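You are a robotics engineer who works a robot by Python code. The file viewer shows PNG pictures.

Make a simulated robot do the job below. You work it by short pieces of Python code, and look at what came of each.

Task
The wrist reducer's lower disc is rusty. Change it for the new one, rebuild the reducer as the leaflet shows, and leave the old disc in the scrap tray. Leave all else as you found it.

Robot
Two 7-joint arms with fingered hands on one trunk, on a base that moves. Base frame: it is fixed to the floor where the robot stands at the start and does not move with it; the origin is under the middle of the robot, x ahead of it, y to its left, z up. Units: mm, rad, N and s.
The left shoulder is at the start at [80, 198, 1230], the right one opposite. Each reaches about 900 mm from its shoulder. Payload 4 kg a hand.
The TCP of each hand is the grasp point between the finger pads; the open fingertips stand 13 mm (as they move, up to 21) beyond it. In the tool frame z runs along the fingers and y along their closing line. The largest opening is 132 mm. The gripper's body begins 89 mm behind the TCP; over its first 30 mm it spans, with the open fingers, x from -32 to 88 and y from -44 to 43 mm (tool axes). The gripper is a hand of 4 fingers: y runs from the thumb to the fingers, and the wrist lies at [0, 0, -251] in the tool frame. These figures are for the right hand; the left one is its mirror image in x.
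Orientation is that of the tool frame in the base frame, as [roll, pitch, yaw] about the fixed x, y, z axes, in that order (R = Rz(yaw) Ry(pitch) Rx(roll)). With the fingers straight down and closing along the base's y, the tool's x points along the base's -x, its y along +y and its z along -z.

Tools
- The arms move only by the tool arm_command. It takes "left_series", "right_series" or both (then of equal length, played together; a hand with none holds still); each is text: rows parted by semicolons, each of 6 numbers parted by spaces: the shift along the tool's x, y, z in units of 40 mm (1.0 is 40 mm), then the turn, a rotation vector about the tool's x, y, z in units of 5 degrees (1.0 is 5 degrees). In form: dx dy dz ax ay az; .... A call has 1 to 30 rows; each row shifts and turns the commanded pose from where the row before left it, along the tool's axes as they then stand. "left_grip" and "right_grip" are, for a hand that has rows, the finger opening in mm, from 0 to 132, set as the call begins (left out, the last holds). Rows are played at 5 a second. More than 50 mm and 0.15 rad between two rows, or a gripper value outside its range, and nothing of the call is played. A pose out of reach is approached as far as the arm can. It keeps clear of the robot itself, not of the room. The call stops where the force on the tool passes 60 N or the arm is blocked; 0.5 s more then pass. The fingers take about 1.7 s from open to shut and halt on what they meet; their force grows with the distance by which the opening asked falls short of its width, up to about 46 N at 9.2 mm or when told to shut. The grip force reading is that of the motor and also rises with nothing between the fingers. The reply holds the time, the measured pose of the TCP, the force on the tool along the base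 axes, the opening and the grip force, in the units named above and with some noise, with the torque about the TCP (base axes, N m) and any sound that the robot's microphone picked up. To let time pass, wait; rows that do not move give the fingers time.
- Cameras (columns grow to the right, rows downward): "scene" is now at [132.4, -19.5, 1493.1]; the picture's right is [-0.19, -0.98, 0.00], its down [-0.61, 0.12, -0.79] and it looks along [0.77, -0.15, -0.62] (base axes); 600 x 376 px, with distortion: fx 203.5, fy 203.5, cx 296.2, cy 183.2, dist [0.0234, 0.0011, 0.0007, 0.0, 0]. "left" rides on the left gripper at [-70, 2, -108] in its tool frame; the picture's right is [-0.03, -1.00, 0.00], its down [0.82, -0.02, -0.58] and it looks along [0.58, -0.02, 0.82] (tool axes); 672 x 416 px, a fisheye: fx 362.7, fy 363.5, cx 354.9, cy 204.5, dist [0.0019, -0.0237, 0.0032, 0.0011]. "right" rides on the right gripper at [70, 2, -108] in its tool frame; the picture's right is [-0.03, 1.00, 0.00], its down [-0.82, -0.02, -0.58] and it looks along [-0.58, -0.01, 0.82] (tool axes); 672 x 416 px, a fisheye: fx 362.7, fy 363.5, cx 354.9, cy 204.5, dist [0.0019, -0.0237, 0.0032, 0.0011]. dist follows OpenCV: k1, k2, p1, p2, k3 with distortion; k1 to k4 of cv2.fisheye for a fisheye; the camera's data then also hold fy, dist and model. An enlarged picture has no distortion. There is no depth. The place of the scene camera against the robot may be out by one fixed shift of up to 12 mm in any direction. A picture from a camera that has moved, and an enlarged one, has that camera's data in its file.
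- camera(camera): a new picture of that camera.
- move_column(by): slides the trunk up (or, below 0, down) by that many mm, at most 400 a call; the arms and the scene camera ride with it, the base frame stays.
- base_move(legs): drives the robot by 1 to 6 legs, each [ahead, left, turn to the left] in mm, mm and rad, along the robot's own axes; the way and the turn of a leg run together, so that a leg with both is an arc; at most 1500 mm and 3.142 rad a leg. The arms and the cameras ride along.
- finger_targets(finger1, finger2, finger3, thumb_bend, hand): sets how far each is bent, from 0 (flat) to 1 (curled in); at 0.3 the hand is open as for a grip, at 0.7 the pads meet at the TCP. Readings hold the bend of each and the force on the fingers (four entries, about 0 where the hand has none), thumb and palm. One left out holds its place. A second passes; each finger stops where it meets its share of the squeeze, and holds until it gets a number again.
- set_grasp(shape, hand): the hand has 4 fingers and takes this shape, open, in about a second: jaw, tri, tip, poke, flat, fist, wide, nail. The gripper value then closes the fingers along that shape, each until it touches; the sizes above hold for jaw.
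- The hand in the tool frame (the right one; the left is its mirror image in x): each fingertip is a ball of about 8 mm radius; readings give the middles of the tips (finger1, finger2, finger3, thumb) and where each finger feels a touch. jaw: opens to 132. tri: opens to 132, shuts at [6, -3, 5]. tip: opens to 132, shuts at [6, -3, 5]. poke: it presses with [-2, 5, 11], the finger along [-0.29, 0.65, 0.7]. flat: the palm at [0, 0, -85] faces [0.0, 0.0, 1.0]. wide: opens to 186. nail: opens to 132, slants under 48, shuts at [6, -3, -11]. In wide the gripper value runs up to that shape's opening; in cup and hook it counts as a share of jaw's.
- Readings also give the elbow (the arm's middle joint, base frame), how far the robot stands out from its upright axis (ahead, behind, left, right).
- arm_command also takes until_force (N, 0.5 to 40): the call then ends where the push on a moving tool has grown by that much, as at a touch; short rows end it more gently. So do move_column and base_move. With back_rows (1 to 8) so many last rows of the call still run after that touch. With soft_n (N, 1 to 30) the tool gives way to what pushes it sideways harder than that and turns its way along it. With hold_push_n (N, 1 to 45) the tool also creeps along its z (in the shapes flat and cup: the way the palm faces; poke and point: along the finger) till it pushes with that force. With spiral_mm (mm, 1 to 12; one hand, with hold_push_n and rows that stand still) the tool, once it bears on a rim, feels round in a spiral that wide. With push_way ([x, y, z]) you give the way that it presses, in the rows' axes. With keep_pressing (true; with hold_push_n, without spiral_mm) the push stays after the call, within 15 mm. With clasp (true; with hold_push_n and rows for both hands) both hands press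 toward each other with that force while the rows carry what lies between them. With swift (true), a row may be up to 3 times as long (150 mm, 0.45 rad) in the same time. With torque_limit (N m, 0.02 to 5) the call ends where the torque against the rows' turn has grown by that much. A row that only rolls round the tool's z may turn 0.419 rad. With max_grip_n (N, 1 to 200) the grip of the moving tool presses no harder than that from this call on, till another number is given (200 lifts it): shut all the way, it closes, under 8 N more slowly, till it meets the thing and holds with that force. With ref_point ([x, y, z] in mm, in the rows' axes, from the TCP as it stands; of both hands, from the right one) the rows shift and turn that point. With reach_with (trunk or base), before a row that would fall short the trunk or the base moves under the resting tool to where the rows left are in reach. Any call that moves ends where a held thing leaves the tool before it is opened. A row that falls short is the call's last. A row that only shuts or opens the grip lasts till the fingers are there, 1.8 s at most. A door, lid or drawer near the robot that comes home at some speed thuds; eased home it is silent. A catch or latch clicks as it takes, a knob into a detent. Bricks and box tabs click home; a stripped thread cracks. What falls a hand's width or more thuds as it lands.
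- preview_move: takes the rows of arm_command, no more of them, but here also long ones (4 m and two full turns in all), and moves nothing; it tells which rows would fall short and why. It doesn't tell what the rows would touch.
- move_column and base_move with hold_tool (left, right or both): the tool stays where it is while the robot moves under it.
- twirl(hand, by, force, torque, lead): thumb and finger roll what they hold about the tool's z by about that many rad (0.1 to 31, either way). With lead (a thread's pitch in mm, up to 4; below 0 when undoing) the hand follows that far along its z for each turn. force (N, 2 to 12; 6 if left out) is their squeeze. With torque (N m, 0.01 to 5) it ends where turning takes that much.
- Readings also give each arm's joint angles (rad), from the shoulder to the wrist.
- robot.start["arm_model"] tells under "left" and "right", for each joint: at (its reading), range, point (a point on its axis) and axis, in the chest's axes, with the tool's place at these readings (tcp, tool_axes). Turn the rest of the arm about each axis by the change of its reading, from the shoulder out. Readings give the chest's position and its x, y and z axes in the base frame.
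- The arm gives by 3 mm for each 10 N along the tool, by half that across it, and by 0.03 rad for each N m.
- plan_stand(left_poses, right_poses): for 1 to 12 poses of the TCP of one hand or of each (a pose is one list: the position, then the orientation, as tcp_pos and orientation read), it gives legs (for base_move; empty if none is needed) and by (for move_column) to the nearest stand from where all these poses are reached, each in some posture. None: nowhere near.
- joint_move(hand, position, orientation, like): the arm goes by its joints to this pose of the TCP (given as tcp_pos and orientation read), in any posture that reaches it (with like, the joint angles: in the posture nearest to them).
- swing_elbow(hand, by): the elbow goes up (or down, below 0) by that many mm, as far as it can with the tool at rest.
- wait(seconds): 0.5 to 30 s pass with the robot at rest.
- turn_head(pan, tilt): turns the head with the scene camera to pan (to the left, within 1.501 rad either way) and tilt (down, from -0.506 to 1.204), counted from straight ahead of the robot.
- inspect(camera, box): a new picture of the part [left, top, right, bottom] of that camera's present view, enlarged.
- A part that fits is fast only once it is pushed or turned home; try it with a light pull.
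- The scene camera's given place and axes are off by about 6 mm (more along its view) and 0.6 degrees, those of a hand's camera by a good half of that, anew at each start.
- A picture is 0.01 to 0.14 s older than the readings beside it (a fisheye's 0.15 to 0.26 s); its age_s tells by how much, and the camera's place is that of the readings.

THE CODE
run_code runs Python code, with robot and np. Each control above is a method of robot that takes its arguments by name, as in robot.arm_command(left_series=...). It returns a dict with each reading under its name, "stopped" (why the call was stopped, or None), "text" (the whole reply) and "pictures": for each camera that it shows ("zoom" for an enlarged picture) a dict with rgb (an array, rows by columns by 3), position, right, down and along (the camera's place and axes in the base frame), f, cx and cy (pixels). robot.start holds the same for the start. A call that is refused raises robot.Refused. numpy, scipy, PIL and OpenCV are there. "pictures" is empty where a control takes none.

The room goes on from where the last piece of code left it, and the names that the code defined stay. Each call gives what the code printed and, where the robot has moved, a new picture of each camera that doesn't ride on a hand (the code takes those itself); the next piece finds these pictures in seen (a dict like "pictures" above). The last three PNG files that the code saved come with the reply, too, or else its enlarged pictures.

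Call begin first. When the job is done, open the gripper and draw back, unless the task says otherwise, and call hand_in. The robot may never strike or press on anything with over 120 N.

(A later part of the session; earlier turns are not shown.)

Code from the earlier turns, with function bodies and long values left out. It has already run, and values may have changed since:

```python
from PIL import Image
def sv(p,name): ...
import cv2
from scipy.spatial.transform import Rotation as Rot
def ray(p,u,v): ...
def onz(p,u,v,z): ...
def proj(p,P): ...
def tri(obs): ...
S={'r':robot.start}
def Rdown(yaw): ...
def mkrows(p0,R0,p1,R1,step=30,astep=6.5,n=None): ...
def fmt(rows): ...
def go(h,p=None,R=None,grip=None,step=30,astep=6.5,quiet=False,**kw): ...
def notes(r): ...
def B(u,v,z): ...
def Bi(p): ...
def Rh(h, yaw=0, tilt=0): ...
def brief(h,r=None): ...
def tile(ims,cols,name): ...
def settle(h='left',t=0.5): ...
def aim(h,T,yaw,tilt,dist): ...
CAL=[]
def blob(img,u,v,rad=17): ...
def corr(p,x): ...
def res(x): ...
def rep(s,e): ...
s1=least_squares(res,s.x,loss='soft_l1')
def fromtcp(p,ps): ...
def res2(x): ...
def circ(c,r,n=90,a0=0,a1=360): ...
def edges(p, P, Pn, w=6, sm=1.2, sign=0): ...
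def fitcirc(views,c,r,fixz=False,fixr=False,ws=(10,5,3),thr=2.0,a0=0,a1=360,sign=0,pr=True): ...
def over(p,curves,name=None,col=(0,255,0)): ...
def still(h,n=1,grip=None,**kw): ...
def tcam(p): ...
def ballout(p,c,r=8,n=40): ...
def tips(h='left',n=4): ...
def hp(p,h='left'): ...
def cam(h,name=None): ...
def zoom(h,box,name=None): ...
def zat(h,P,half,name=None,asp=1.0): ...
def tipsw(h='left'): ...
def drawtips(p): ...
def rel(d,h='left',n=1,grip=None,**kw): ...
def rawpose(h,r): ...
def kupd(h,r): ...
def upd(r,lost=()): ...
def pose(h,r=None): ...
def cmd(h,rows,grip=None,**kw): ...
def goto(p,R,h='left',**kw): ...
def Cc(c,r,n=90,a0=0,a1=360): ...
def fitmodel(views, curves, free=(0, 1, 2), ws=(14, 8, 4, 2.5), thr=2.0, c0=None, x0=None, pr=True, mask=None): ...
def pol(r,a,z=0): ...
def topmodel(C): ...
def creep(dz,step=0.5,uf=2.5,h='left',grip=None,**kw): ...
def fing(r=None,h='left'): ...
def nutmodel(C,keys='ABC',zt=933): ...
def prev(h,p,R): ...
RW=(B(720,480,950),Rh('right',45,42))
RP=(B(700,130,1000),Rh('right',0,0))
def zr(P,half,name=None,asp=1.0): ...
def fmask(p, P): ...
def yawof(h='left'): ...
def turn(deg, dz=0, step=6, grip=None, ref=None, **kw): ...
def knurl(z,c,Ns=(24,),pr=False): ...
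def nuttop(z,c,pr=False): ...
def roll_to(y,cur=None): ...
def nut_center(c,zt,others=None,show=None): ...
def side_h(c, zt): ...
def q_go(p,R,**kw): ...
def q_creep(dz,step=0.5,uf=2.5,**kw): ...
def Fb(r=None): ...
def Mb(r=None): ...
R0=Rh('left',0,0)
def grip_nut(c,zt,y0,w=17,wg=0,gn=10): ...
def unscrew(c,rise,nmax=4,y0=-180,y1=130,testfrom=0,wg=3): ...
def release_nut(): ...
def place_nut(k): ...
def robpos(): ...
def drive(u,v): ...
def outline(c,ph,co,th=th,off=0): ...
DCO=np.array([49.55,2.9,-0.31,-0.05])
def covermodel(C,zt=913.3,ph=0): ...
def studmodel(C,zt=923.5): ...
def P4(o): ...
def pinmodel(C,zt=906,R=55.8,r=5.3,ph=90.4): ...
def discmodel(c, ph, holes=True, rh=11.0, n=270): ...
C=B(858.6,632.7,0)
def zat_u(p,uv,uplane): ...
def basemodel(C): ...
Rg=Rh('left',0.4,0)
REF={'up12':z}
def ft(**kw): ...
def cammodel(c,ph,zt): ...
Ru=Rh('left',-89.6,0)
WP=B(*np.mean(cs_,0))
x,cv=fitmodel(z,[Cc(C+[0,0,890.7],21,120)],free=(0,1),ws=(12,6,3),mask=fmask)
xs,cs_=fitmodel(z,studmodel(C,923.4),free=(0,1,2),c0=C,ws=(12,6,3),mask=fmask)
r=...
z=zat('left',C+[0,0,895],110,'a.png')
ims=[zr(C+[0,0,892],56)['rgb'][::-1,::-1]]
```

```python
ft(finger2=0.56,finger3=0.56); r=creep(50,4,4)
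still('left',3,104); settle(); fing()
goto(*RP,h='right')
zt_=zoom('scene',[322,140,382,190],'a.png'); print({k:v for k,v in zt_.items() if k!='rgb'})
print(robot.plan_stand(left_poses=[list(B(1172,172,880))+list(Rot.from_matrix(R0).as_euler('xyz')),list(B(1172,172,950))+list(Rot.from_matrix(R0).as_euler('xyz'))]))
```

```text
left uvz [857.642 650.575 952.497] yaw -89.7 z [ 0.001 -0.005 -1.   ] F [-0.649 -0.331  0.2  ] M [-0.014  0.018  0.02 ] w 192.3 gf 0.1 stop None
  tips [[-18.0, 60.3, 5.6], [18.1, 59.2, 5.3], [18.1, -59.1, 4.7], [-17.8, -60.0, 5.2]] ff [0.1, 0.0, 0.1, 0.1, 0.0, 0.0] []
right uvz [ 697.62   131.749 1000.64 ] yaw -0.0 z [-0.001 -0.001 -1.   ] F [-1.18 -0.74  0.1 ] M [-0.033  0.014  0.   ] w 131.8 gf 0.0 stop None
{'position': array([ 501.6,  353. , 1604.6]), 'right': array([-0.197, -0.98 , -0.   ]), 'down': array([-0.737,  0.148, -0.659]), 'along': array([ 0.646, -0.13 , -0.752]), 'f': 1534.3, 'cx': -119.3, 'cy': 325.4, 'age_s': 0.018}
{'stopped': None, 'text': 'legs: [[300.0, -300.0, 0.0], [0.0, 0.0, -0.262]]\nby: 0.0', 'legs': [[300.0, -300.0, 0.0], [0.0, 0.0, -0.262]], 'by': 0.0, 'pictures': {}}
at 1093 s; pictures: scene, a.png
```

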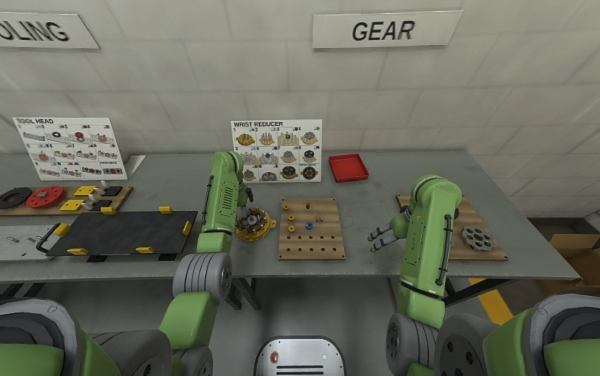

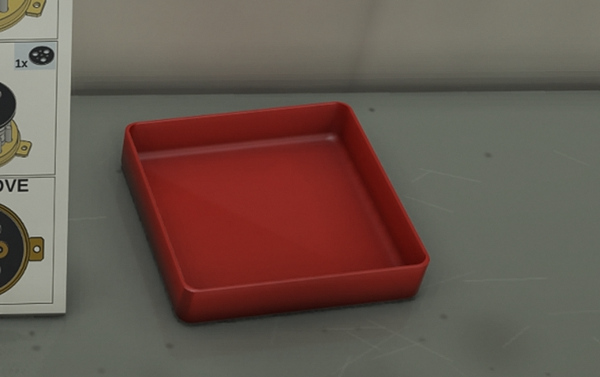

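```python
for zz_ in (875,882):
    Q=np.array([Bi(onz(zt_,*uv,zz_)) for uv in [(123,124),(346,100),(432,265),(184,294)]]); print(Q[:,:2].round(0).tolist(),Q.mean(0),[round(np.linalg.norm(Q[i]-Q[i-1])) for i in range(4)])
print([Bi(onz(zt_,*uv,851)).round(0) for uv in [(180,324),(416,299),(560,92)]])
zc=zoom('scene',[270,205,340,250]); sv(zc,'b.png')
r=upd(robot.turn_head(pan=0,tilt=1.2)); sc=cam('scene','a.png'); r=upd(robot.turn_head(pan=0,tilt=0.85))
print(S['r']['stands out'],S['r']['chest position'])
```

```text
[[1254.0, 265.0], [1280.0, 101.0], [1115.0, 78.0], [1090.0, 244.0]] [1184.547  172.141  875.   ] [166, 167, 167, 168]
[[1246.0, 267.0], [1271.0, 104.0], [1108.0, 82.0], [1083.0, 246.0]] [1177.256  174.736  882.   ] [164, 165, 165, 166]
[array([1085.,  244.,  851.]), array([1106.,   84.,  851.]), array([1316.,  -74.,  851.])]
[631.0, 275.0, 305.0, 394.0] [383.2, 376.4, 1358.6]
at 1096 s; pictures: scene, b.png, a.png
```

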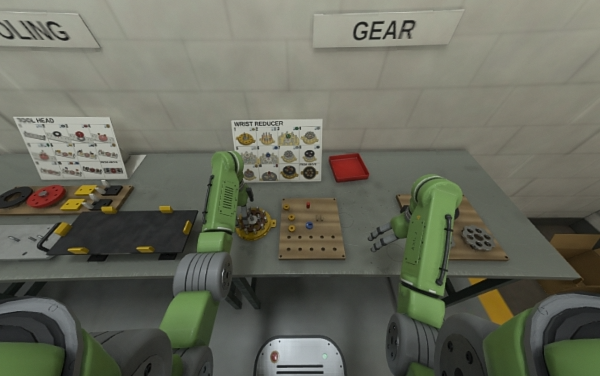

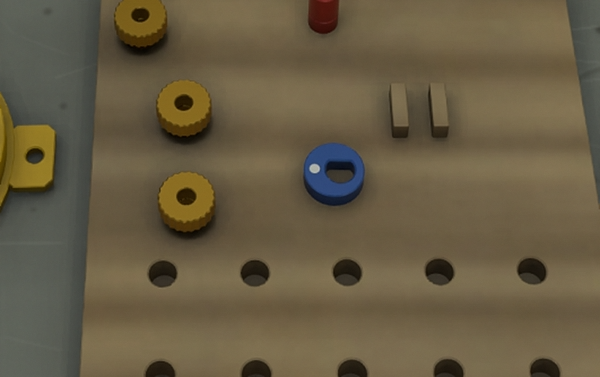

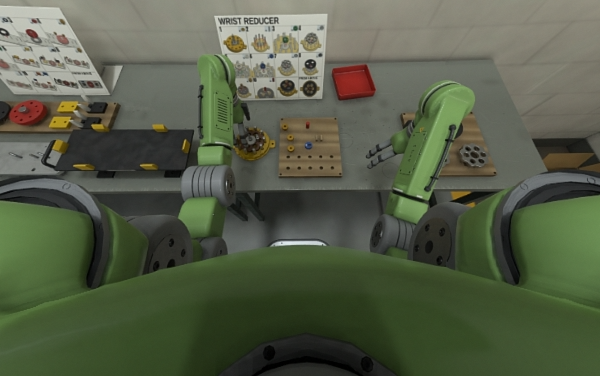

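```python
# column: front-left bottom corner, seen in two earlier hand pictures
a=corr(CAL[4][0],s1.x); b=corr(CAL[9][0],s1.x)
Image.fromarray(np.hstack([cv2.resize(a['rgb'][:208,:336],None,fx=2,fy=2),cv2.resize(b['rgb'][:208,336:],None,fx=2,fy=2)])).save('a.png')
goto(B(700,600,1000),Rh('left',0,0)); S['yaw']=0
r=upd(robot.base_move(legs=[[-250,-470,0]]),('left','right')); settle(); print(robpos())
r=upd(robot.turn_head(pan=0,tilt=0.85)); zoom('scene',[150,200,450,376],'b.png');
```

```text
left uvz [ 699.951  599.551 1001.444] yaw 0.0 z [-0.005 -0.001 -1.   ] F [ 0.058 -0.294  0.7  ] M [0.01  0.002 0.01 ] w 105.5 gf 0.0 stop None
(np.float64(55.14913545034639), np.float64(-44.447416787473124), 0.009000000000000008)
at 1104 s; pictures: scene, a.png, b.png
```

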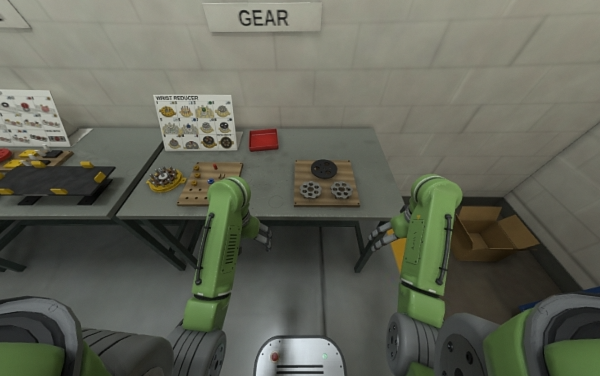

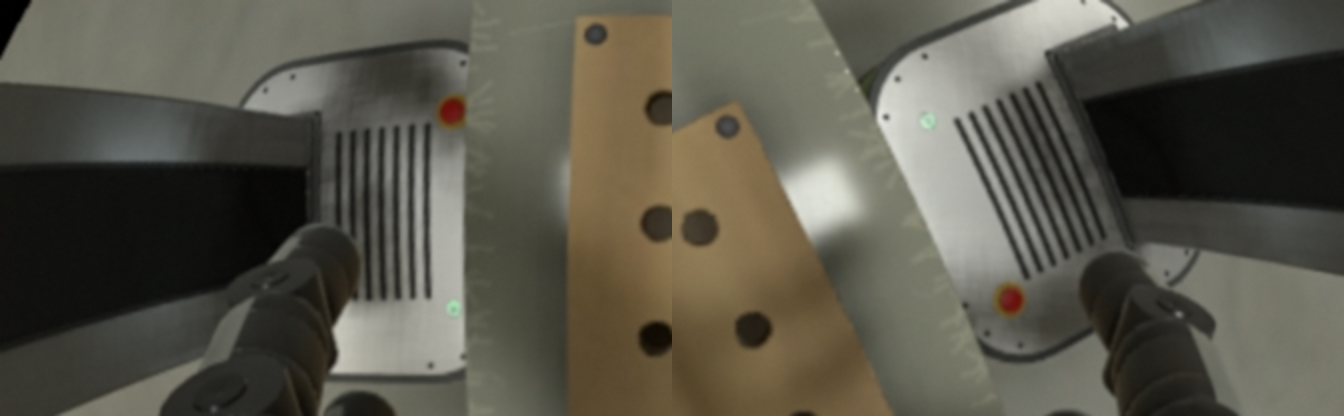

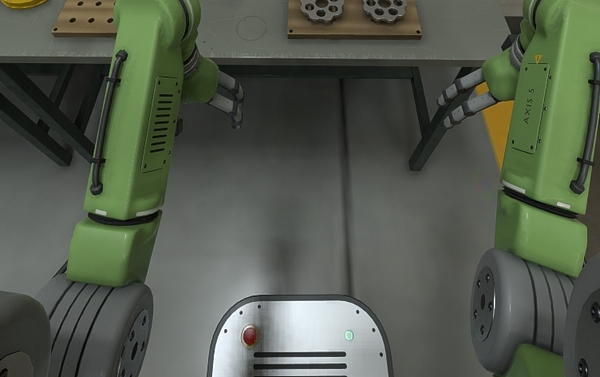

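```python
zb=zoom('scene',[150,200,450,376])
print('front foot',Bi(onz(zb,416,168,0)),'left foot',Bi(onz(zb,64,164,0)))
for z_ in (0,100,200,400): print('rail',z_,Bi(onz(zb,300,78,z_)),Bi(onz(zb,415,76,z_)))
X,e=tri([(a,320/2,113/2),(b,336+(1130-672)/2,243/2)]); print('column corner',Bi(X),e,'robot u was 289')
X,e=tri([(a,452/2,112/2),(b,336+(1010-672)/2,299/2)]); print('stop button',Bi(X),e)
print('edge',Bi(onz(zb,300,60,851)))
```

```text
front foot [ 700.902 -500.238    0.   ] left foot [697.662 827.264   0.   ]
rail 0 [1073.925  -63.994    0.   ] [1090.46  -567.158    0.   ]
rail 100 [1017.985  -62.77   100.   ] [1033.489 -534.567  100.   ]
rail 200 [962.045 -61.545 200.   ] [ 976.518 -501.975  200.   ]
rail 400 [850.164 -59.097 400.   ] [ 862.575 -436.791  400.   ]
column corner [211.004 594.057 221.97 ] [2.69, 2.69] robot u was 289
stop button [437.219 568.298 274.896] [0.06, 0.06]
edge [640.554 -53.5   851.   ]
at 1104 s; pictures: 1327_zoom.png
```

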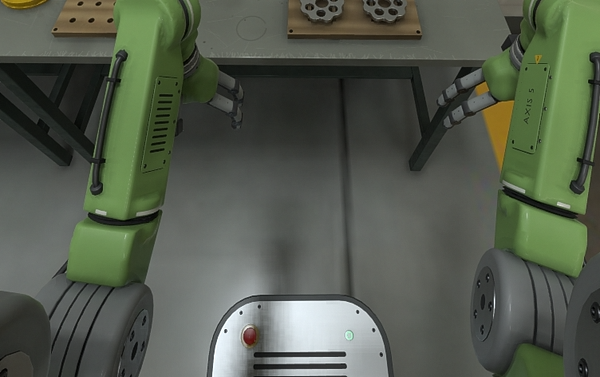

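```python
drive(540,-40)
TR=B(1177,175,0)
V=[]
for yaw,tilt,dist in [(0,0,290),(0,-20,260)]:
    p,R=aim('left',TR+[0,0,865],yaw,tilt,dist); goto(p,R,grip=132); print(S['r']['left_joint angles'])
    V.append(zat('left',TR+[0,0,865],170))
tile([v['rgb'] for v in V],2,'a.png')
print(prev('left',TR+[0,0,868],Rh('left',0,0)))
```

```text
robot [541.012 -39.974   0.   ] None
left uvz [ 940.874  114.849 1001.05 ] yaw 0.1 z [-0.004 -0.004 -1.   ] F [ 0.213 -0.57   0.1  ] M [ 0.039  0.008 -0.04 ] w 105.5 gf 0.0 stop None
left uvz [1080.402  173.285  993.74 ] yaw 0.1 z [-0.006 -0.002 -1.   ] F [-0.45   0.218  0.1  ] M [-0.047  0.032  0.04 ] w 131.8 gf 0.0 stop None
[0.042, -0.045, 1.216, 0.78, 2.117, 2.555, 0.504]
left uvz [1137.346  173.188  990.252] yaw 0.1 z [-0.341 -0.    -0.94 ] F [ 0.077 -0.393 -0.2  ] M [ 0.02   0.004 -0.03 ] w 131.8 gf 0.1 stop None
[0.03, 0.778, 0.595, 0.246, 2.087, 2.574, 0.497]
every row is in reach
at 1112 s; pictures: scene, a.png
```

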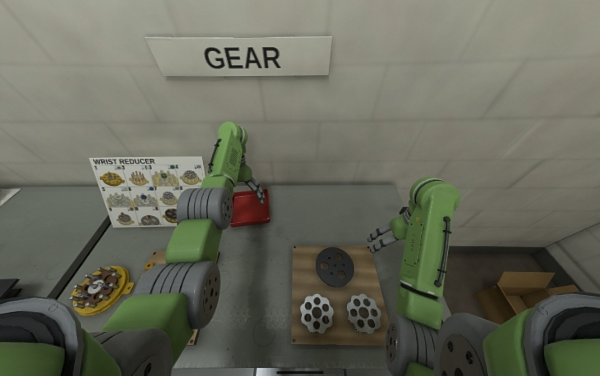

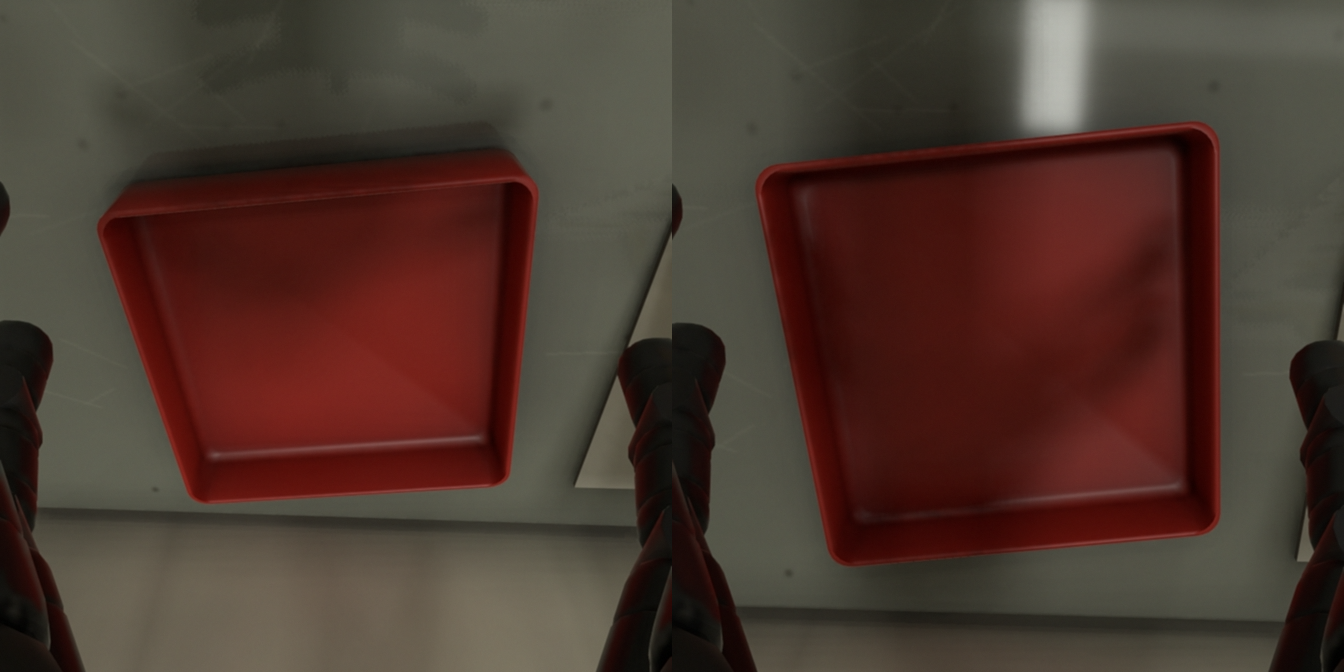

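```python
Q=[]
for a_,b_ in [((96,215),(754-672,168)),((540,174),(1220-672,120)),((510,485),(1220-672,532)),((194,503),(833-672,567))]:
    X,e=tri([(V[0],*a_),(V[1],*b_)]); Q.append(Bi(X)); print(Bi(X),e)
Q=np.array(Q); TR=B(*Q.mean(0)); print(Q.mean(0),np.degrees(np.arctan2(*(Q[2]+Q[3]-Q[0]-Q[1])[1::-1])))
print('wall',Bi(onz(V[0],340,517,851)),'leaflet foot',Bi(onz(V[0],577,486,852)))
TR[2]=0
goto(B(1000,150,1000),R0,grip=104)
drive(297,-40); drive(297,445)
cL=C+pol(3,-89.6)
goto(C+pol(5.9,-89.6,975),Rg); goto(C+pol(5.9,-89.6,928),Rg,step=15); goto(*RW,h='right')
z=zat('left',C+[0,0,890],170)
DCO=DCO*0.987
def discmodel(c,ph,holes=True,rh=10.9,n=270):
    t=np.arange(n)*360./n
    M=[(outline(c,ph,DCO,t),outline(c,ph,DCO,t,.5))]
    if holes:
        M.append(Cc(c,15.2,60))
        for k in range(6): M.append(Cc(c+pol(30.8,ph+60*k),rh,40))
    return M
c=cL+[0,0,886]; xd,cd=fitmodel(z,discmodel(c,90.4)[:1],free=(0,1,3),c0=c,ws=(14,8,4),mask=fmask,thr=1.5)
xs,cs_=fitmodel(z,studmodel(C,923.4),free=(0,1),c0=C,ws=(12,6,3),mask=fmask)
over(z,[k[::2] for k in cd+cs_]+drawtips(z),'a.png'); fing()
```

```text
[1110.927   81.2    883.403] [0.49, 0.49]
[1089.206  247.557  883.635] [0.31, 0.31]
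[1256.882  270.028  882.668] [0.36, 0.36]
[1279.836  101.628  880.888] [0.43, 0.43]
[1184.213  175.103  882.648] 7.263299777514869
wall [1326.229  183.965  851.   ] leaflet foot [1290.944  325.084  852.   ]
left uvz [ 999.095  149.956 1000.894] yaw -0.0 z [ 0.004  0.003 -1.   ] F [0.158 0.235 0.6  ] M [ 0.023 -0.016 -0.02 ] w 103.7 gf 0.1 stop None
robot [290.168 -42.127   0.002] None
left uvz [ 748.303  150.928 1002.45 ] yaw 0.1 z [ 0.006  0.005 -1.   ] F [ 0.017 -0.608  0.1  ] M [ 0.006 -0.029  0.02 ] w 103.7 gf 0.0 stop None
robot [301.976 440.193  -0.004] None
left uvz [ 757.45  629.86 1001.8 ] yaw -0.2 z [ 0.002  0.006 -1.   ] F [-0.924 -0.486  0.4  ] M [ 0.006  0.022 -0.04 ] w 103.7 gf 0.1 stop None
left uvz [860.016 628.183 975.521] yaw 0.4 z [-0.002 -0.001 -1.   ] F [ 1.372 -0.241  0.5  ] M [-0.031  0.004  0.   ] w 103.7 gf 0.1 stop None
left uvz [858.687 626.692 928.155] yaw 0.4 z [ 0. -0. -1.] F [0.608 0.017 0.2  ] M [-0.018 -0.014 -0.05 ] w 103.7 gf 0.0 stop None
right uvz [719.735 480.89  950.412] yaw 44.9 z [ 0.472  0.474 -0.744] F [ 0.254 -0.256 -0.5  ] M [0.   0.   0.01] w 131.8 gf 0.2 stop None
fit [-0.41  0.42  0.    0.06  0.    0.  ] n 236 of 270 med 2.26
fit [ 1.52 -0.01  0.    0.    0.    0.  ] n 80 of 96 med 0.97
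  tips [[-18.3, 59.1, 5.2], [18.5, 60.3, 5.9], [18.1, -59.2, 6.6], [-18.1, -59.7, 5.1]] ff [0.1, 0.0, 0.0, 0.0, 0.0, 0.0] []
at 1129 s; pictures: scene, a.png
```

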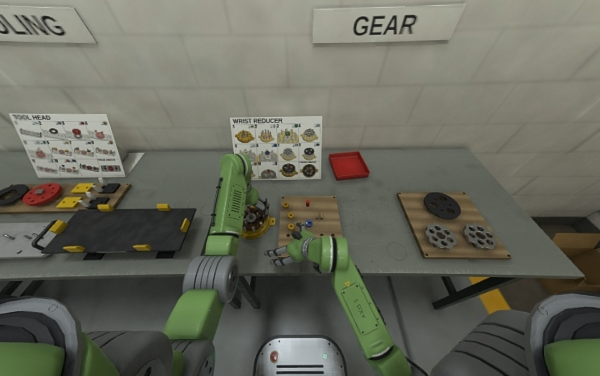

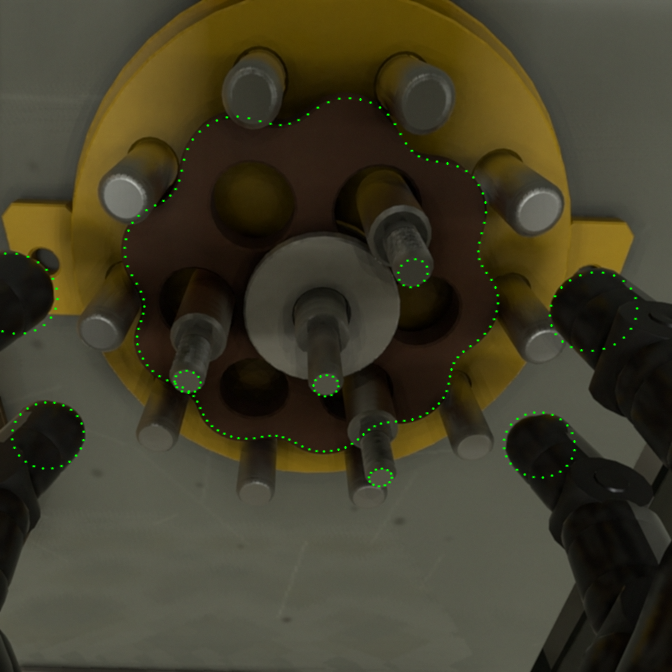

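```python
goto(C+pol(5.9,-89.6,915)+B(0.6,0.2,0),Rg,step=7)
r=creep(-15,1,2.5); fing()
if not r['stopped']: r=creep(-12,0.7,2.5); fing()
zr(C+[0,0,893],100,'a.png'); z=zat('left',C+[0,0,886],200,'b.png')
```

```text
left uvz [859.411 626.886 914.511] yaw 0.4 z [ 0.    -0.001 -1.   ] F [-0.512 -0.508 -0.7  ] M [ 0.033 -0.014  0.02 ] w 103.7 gf 0.0 stop None
left uvz [859.32  626.8   899.252] yaw 0.4 z [ 0.    -0.001 -1.   ] F [-0.318 -0.979  0.4  ] M [-0.016 -0.023 -0.02 ] w 103.7 gf 0.0 stop None
  tips [[-18.3, 59.1, 5.2], [18.5, 60.3, 5.9], [18.1, -59.2, 6.6], [-18.1, -59.7, 5.1]] ff [0.0, 0.0, 0.1, 0.0, 0.1, 0.1] []
left uvz [859.34  626.711 887.095] yaw 0.4 z [ 0.    -0.001 -1.   ] F [-0.294 -0.058  0.   ] M [-0.051  0.     0.03 ] w 103.7 gf 0.0 stop None
  tips [[-18.3, 59.1, 5.2], [18.5, 60.3, 5.9], [18.1, -59.2, 6.6], [-18.1, -59.7, 5.1]] ff [0.0, 0.1, 0.0, 0.1, 0.0, 0.0] []
at 1138 s; pictures: scene, a.png, b.png
```

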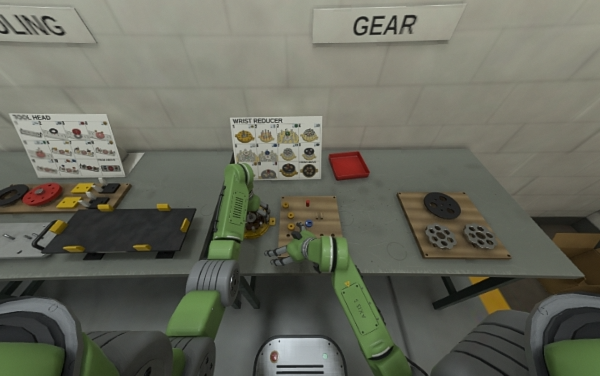

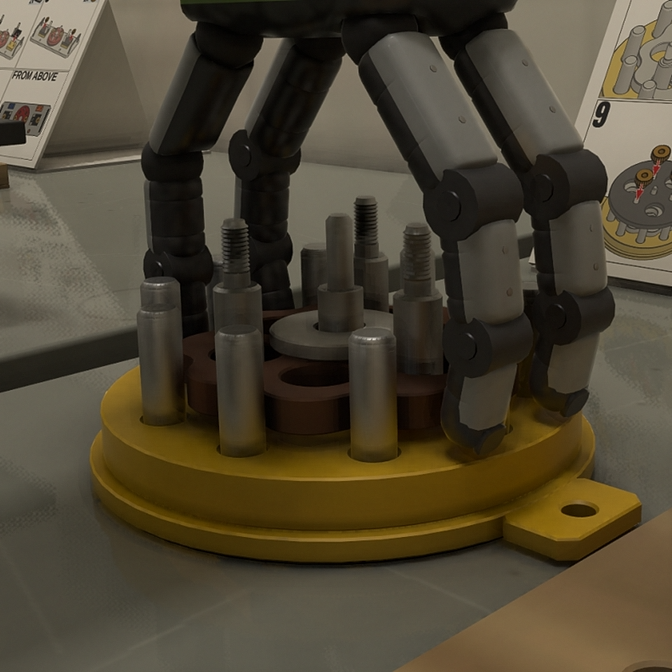

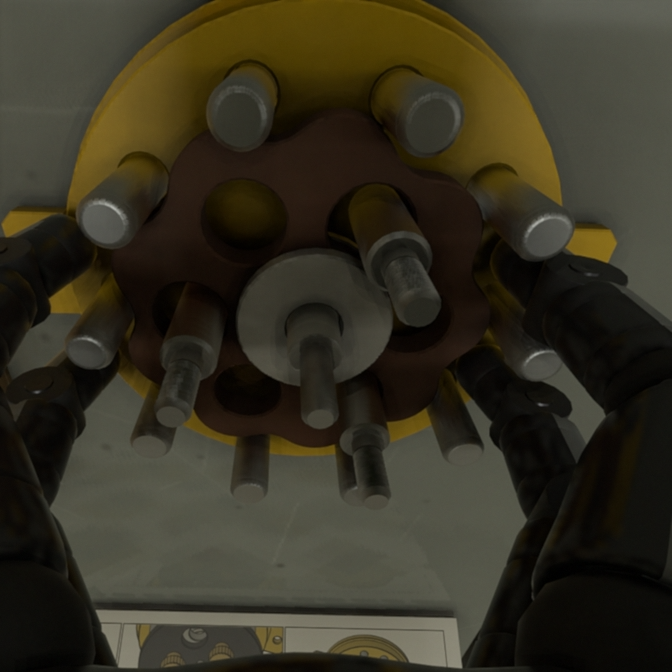

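```python
r=still('left',3,80,max_grip_n=15); settle(); brief('left'); fing()
S['low_pick']=pose('left'); REF['low0']=zat('left',C+[0,0,886],200)
ims=[]
for d in (4,7):
    r=creep(d,0.5,8); settle(); fing()
    ims+=[zr(C+[0,0,893],90)['rgb'][::-1,::-1],zat('left',C+[0,0,890],200)['rgb']]
    if r['stopped']: break
tile(ims,2,'a.png')
```

```text
left uvz [859.34  626.711 887.095] yaw 0.4 z [ 0.    -0.001 -1.   ] F [ 0.934 -1.651  0.3  ] M [0.039 0.008 0.01 ] w 88.4 gf 15.5 stop None
  tips [[-18.1, 52.3, 6.0], [17.9, 51.6, 6.2], [18.3, -51.2, 6.6], [-18.8, -50.6, 6.2]] ff [11.3, 10.9, 11.7, 0.0, 9.8, 0.0] ['left_touch: [[-17.0, 47.9, 5.6], [17.5, 45.6, 6.0], [16.8, -46.4, 6.2], [-18.4, -45.8, 5.8]]']
left uvz [859.147 626.868 890.715] yaw 0.4 z [ 0.001 -0.001 -1.   ] F [-0.235  0.158 -3.4  ] M [-0.01  -0.002  0.01 ] w 87.6 gf 14.6 stop None
  tips [[-17.6, 50.8, 6.1], [17.8, 51.0, 6.2], [18.3, -51.2, 6.6], [-20.1, -51.1, 5.5]] ff [11.6, 11.1, 12.1, 0.0, 10.3, 0.1] ['left_touch: [[-16.5, 45.9, 5.6], [17.5, 45.5, 5.4], [16.8, -45.8, 5.6], [-17.1, -47.6, 6.0]]']
left uvz [859.214 627.113 897.377] yaw 0.4 z [ 0.001 -0.002 -1.   ] F [-0.041 -0.314 -3.5  ] M [-0.026 -0.025  0.02 ] w 87.6 gf 15.5 stop None
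  tips [[-17.6, 50.8, 6.1], [17.8, 51.0, 6.2], [18.3, -51.2, 6.6], [-20.1, -51.1, 5.5]] ff [11.6, 11.1, 12.2, 0.0, 10.3, 0.1] ['left_touch: [[-16.6, 45.9, 6.4], [16.7, 46.0, 5.9], [16.7, -46.0, 6.6], [-16.9, -47.2, 7.0]]']
at 1145 s; pictures: scene, a.png
```

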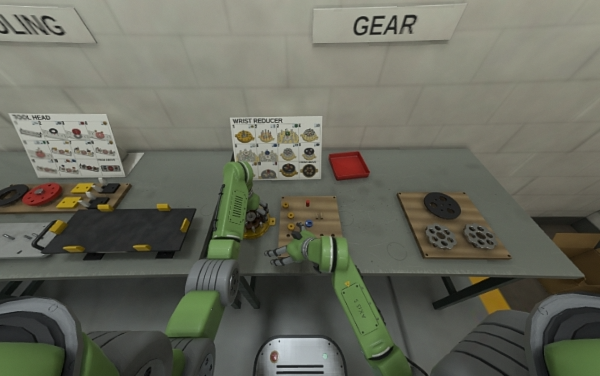

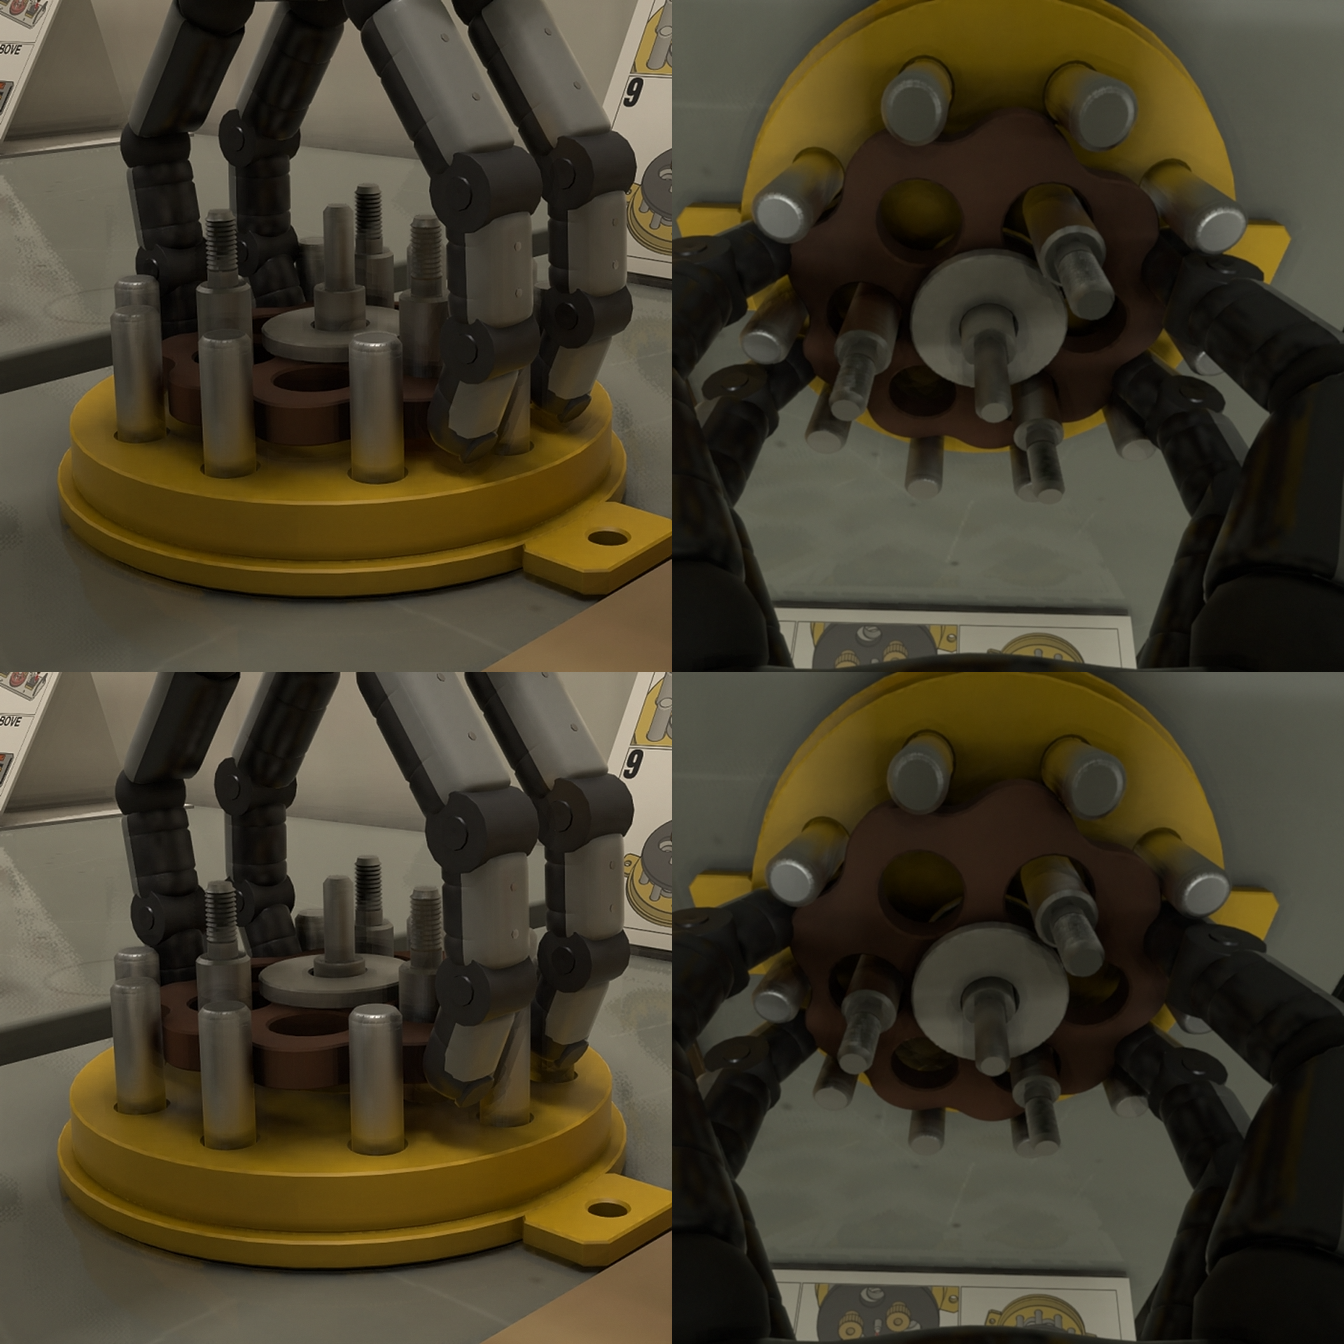

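```python
ims=[]
for d,k in ((9,'low20'),(8,'low28')):
    r=creep(d,0.6,5); settle()
    REF[k]=zat('left',C+[0,0,895],200)
    ims+=[zr(C+[0,0,897],90)['rgb'][::-1,::-1],REF[k]['rgb']]
    if r['stopped']: break
tile(ims,2,'a.png')
```

```text
left uvz [859.243 627.225 906.245] yaw 0.4 z [ 0.001 -0.002 -1.   ] F [ 0.367 -1.355 -3.8  ] M [-0.02  -0.004 -0.02 ] w 87.6 gf 15.5 stop None
left uvz [859.284 627.12  914.352] yaw 0.4 z [ 0.001 -0.002 -1.   ] F [ 0.254 -0.256 -3.6  ] M [-0.02  -0.004  0.   ] w 87.6 gf 15.5 stop None
at 1153 s; pictures: scene, a.png
```

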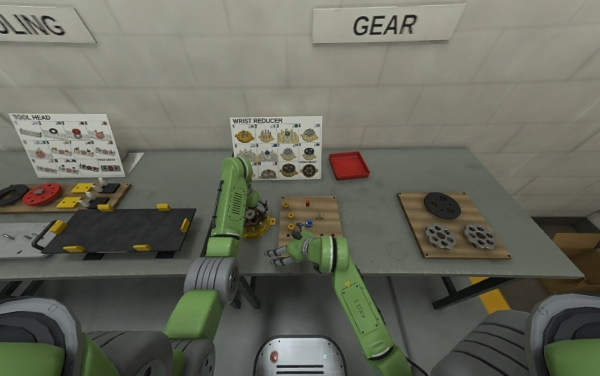

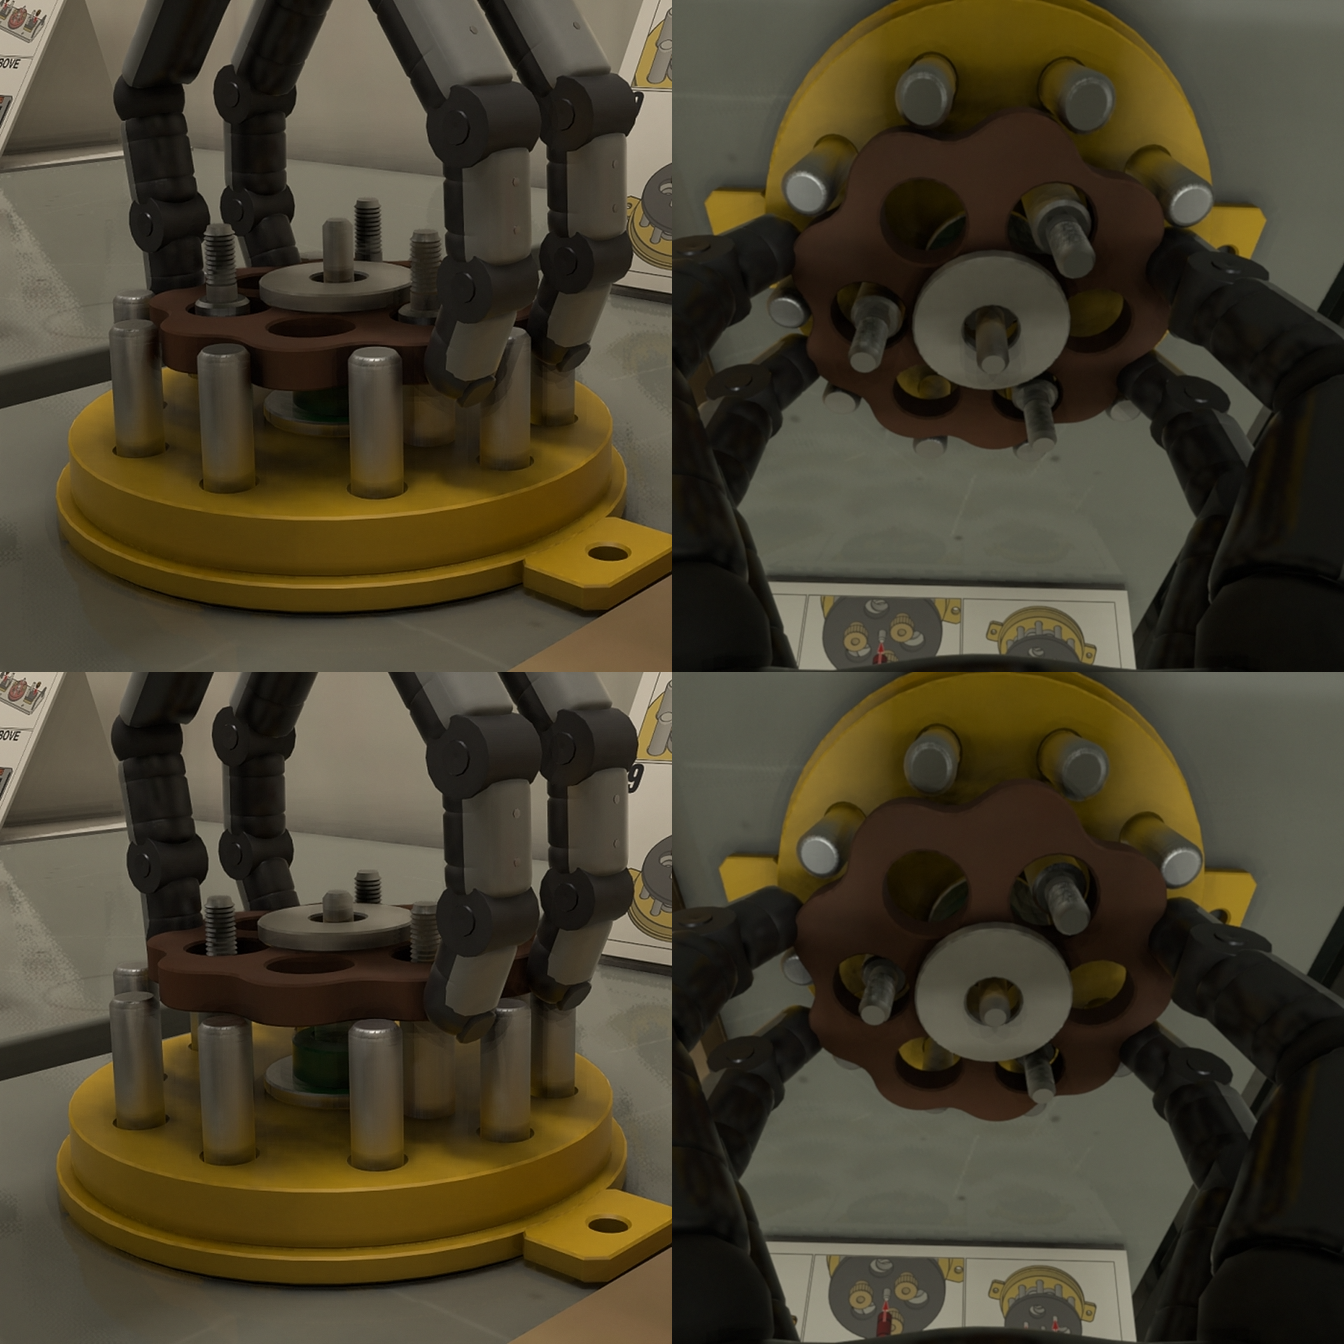

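```python
def smooth(p1,R1=None,vmax=14,h='left',**kw):
    p0,R0_=pose(h); R1=R0_ if R1 is None else R1
    rv=Rot.from_matrix(R0_.T@R1).as_rotvec(); L=np.linalg.norm(p1-p0)
    n=int(min(30,max(4,np.ceil(1.57*max(L/vmax,np.degrees(np.linalg.norm(rv))/5)))))
    s=(1-np.cos(np.pi*np.arange(n+1)/n))/2; rows=[];R=R0_.copy()
    for ds in np.diff(s):
        rows.append(list(R.T@(p1-p0)*ds/40)+list(np.degrees(rv*ds)/5)); R=R@Rot.from_rotvec(rv*ds).as_matrix()
    r=cmd(h,rows,**kw); settle(); brief(h,r); return r
r=creep(26,1.5,5); settle(); REF['low54']=zat('left',C+[0,0,925],200)
smooth(B(760,633,965),Rg); goto(*RP,h='right')
drive(297,-40)
ims=[zat('left',pose('left')[0],120)['rgb']]
drive(540,-40)
Rt=Rh('left',7.3,0)
smooth(TR+[0,0,940],Rt); fing()
ims.append(zat('left',pose('left')[0],120)['rgb']); tile(ims,2,'a.png'); pl=cam('left','b.png')
```

```text
left uvz [859.098 627.088 940.071] yaw 0.4 z [ 0.001 -0.002 -1.   ] F [ 0.45  -0.218 -4.1  ] M [-0.022  0.006  0.04 ] w 87.5 gf 15.2 stop None
left uvz [759.821 633.128 964.398] yaw 0.4 z [ 0.001  0.002 -1.   ] F [ 0.508 -0.512 -3.9  ] M [-0.01  -0.002 -0.04 ] w 88.0 gf 15.0 stop None
right uvz [698.871 128.918 999.634] yaw 0.1 z [ 0.002  0.002 -1.   ] F [0.199 0.548 0.4  ] M [-0.004  0.02   0.03 ] w 131.8 gf 0.1 stop None
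robot [298.088 -38.337  -0.002] None
left uvz [755.98  154.892 963.9  ] yaw 0.5 z [ 0.002  0.004 -1.   ] F [-0.783  0.356 -3.8  ] M [ 0.027 -0.035 -0.05 ] w 88.0 gf 15.0 stop None
robot [538.057 -38.412   0.001] None
left uvz [994.536 153.915 964.75 ] yaw 0.5 z [ 0.001  0.005 -1.   ] F [-0.235  0.158 -4.2  ] M [ 0.033 -0.014  0.02 ] w 88.0 gf 14.8 stop None
left uvz [1183.913  174.902  940.521] yaw 7.0 z [ 0.002  0.001 -1.   ] F [-0.433 -0.39  -3.8  ] M [ 0.014  0.033 -0.04 ] w 87.5 gf 15.0 stop None
  tips [[-17.6, 50.8, 6.1], [17.8, 51.0, 6.2], [18.0, -51.0, 6.1], [-18.7, -51.1, 5.6]] ff [11.5, 11.6, 12.2, 0.0, 11.3, 0.0] ['left_touch: [[-17.6, 46.1, 6.1], [16.6, 46.0, 5.8], [16.7, -47.2, 6.5], [-16.9, -47.2, 5.3]]']
at 1177 s; pictures: scene, a.png, b.png
```

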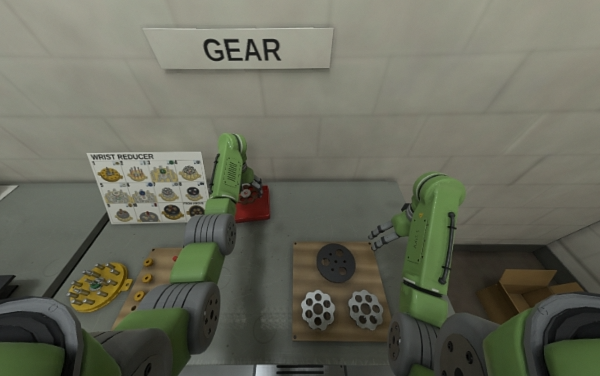

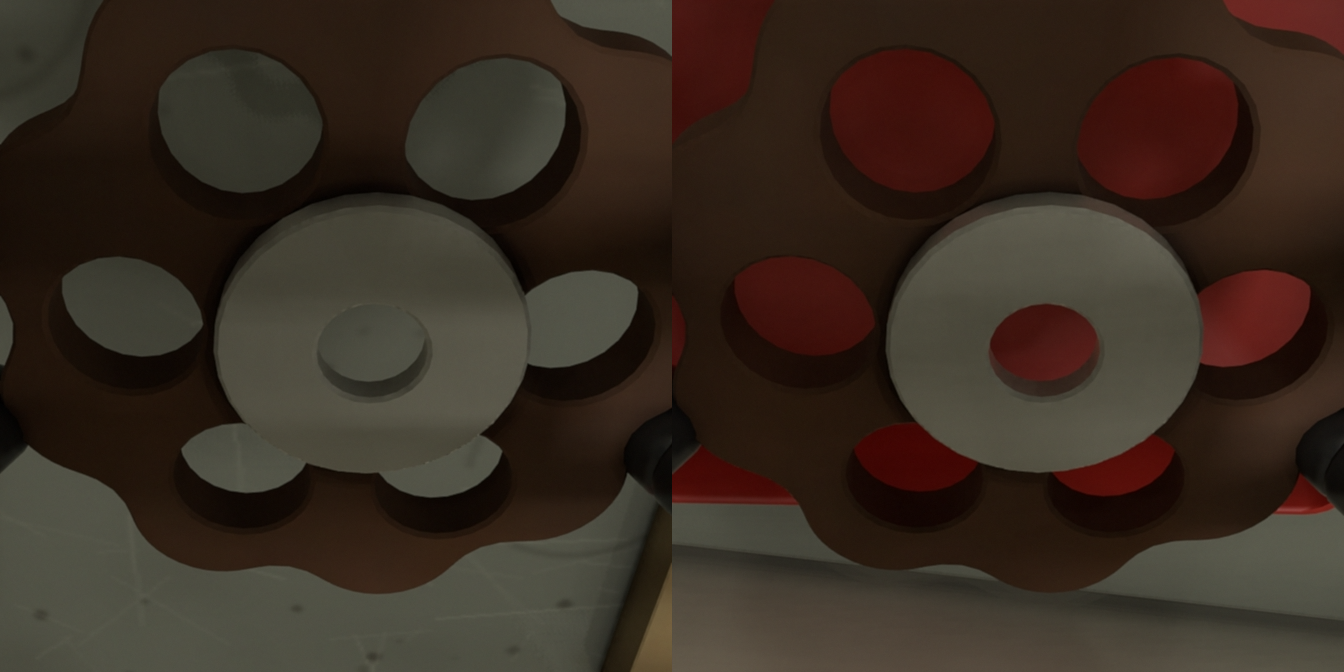

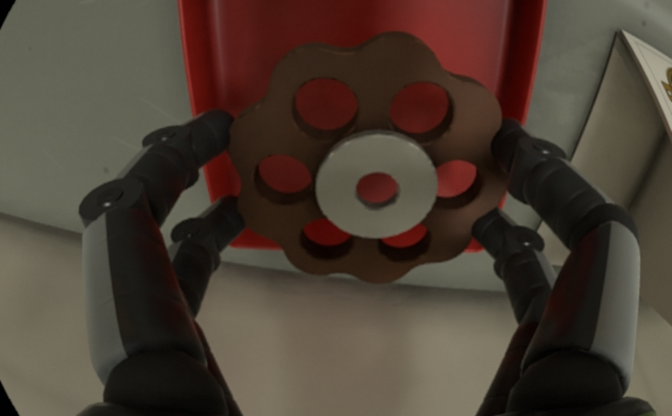

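```python
smooth(TR+[0,0,900],Rt,vmax=8)
r=creep(-24,1.5,3)
if not r['stopped']: r=creep(-12,0.5,3)
fing(); ims=[zat('left',pose('left')[0],200)['rgb']]
rel((0,0,0.8),n=1)
for g in (5,2,1):
    still('left',3,80,max_grip_n=g); settle(); brief('left'); fing()
still('left',4,102); settle(); fing(); brief('left')
ims.append(zat('left',pose('left')[0],200)['rgb']); tile(ims,2,'a.png')
```

```text
left uvz [1184.716  175.414  899.871] yaw 7.3 z [ 0.002  0.    -1.   ] F [ 0.864  0.271 -4.   ] M [ 0.002 -0.01  -0.03 ] w 87.5 gf 14.8 stop None
left uvz [1184.592  175.079  875.947] yaw 7.3 z [ 0.002  0.    -1.   ] F [-0.376 -0.685 -2.8  ] M [-0.01  -0.053  0.   ] w 87.5 gf 15.3 stop None
left uvz [1184.65   173.853  868.584] yaw 7.2 z [ 0.004  0.001 -1.   ] F [ 0.512  0.508 -2.2  ] M [-0.014 -0.033  0.   ] w 87.5 gf 15.0 stop stopped in row 19 (left hand): the force on the tool changed by as much as was asked; the commanded pose now lies on the row's line, as far along as the tool got
    ["stopped in row 19 (left hand): the force on the tool changed by as much as was asked; the commanded pose now lies on the row's line, as far along as the tool got"]
  tips [[-17.6, 50.8, 6.1], [17.8, 51.0, 6.2], [18.0, -51.0, 6.1], [-18.7, -51.1, 5.6]] ff [11.9, 11.9, 13.0, 0.0, 11.3, 0.0] ['left_touch: [[-17.9, 46.9, 6.2], [16.6, 45.7, 5.6], [17.7, -46.0, 6.8], [-17.2, -46.9, 5.1]]']
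left uvz [1184.858  174.544  869.428] yaw 7.2 z [ 0.004  0.001 -1.   ] F [-0.258 -0.764 -3.7  ] M [-0.006  0.029  0.   ] w 91.7 gf 4.7 stop None
  tips [[-18.8, 52.5, 6.6], [18.2, 51.5, 6.1], [17.3, -53.0, 6.6], [-19.3, -53.1, 6.0]] ff [2.7, 2.5, 3.1, 0.0, 2.3, 0.0] ['left_touch: [[-16.4, 45.4, 6.1], [17.3, 45.7, 5.8], [16.7, -47.3, 6.5], [-17.1, -47.2, 4.7]]']
left uvz [1184.887  174.873  870.103] yaw 7.2 z [ 0.004  0.001 -1.   ] F [ 1.218  0.544 -0.3  ] M [-0.017  0.037 -0.02 ] w 93.3 gf 2.5 stop None
  tips [[-18.2, 53.7, 6.1], [18.0, 53.6, 6.2], [17.3, -53.0, 6.6], [-19.3, -53.6, 5.8]] ff [0.3, 0.5, 0.8, 0.0, 0.3, 0.1] ['left_touch: [[-16.2, 45.8, 7.6], [17.5, 46.0, 6.3], [15.9, -46.3, 6.6], -]']
left uvz [1184.873  175.022  870.445] yaw 7.2 z [ 0.004  0.001 -1.   ] F [ 0.201  1.058 -1.2  ] M [ 0.016 -0.028  0.   ] w 91.0 gf 1.4 stop None
  tips [[-18.6, 53.6, 5.7], [18.1, 53.5, 4.8], [17.9, -52.9, 4.8], [-19.4, -54.2, 5.4]] ff [0.7, 0.3, 0.7, 0.1, 0.3, 0.1] ['left_touch: [[-16.9, 45.9, 7.4], -, [15.9, -46.8, 7.1], [-17.3, -47.0, 7.0]]']
  tips [[-18.5, 58.2, 6.9], [17.5, 59.2, 4.4], [18.4, -58.9, 5.5], [-18.9, -58.3, 5.8]] ff [0.0, 0.1, 0.1, 0.0, 0.1, 0.0] []
left uvz [1184.755  175.237  870.353] yaw 7.2 z [ 0.004  0.001 -1.   ] F [ 0.055 -0.804 -0.5  ] M [-0.01  -0.002  0.   ] w 98.4 gf 0.3 stop None
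at 1194 s; pictures: scene, a.png
```

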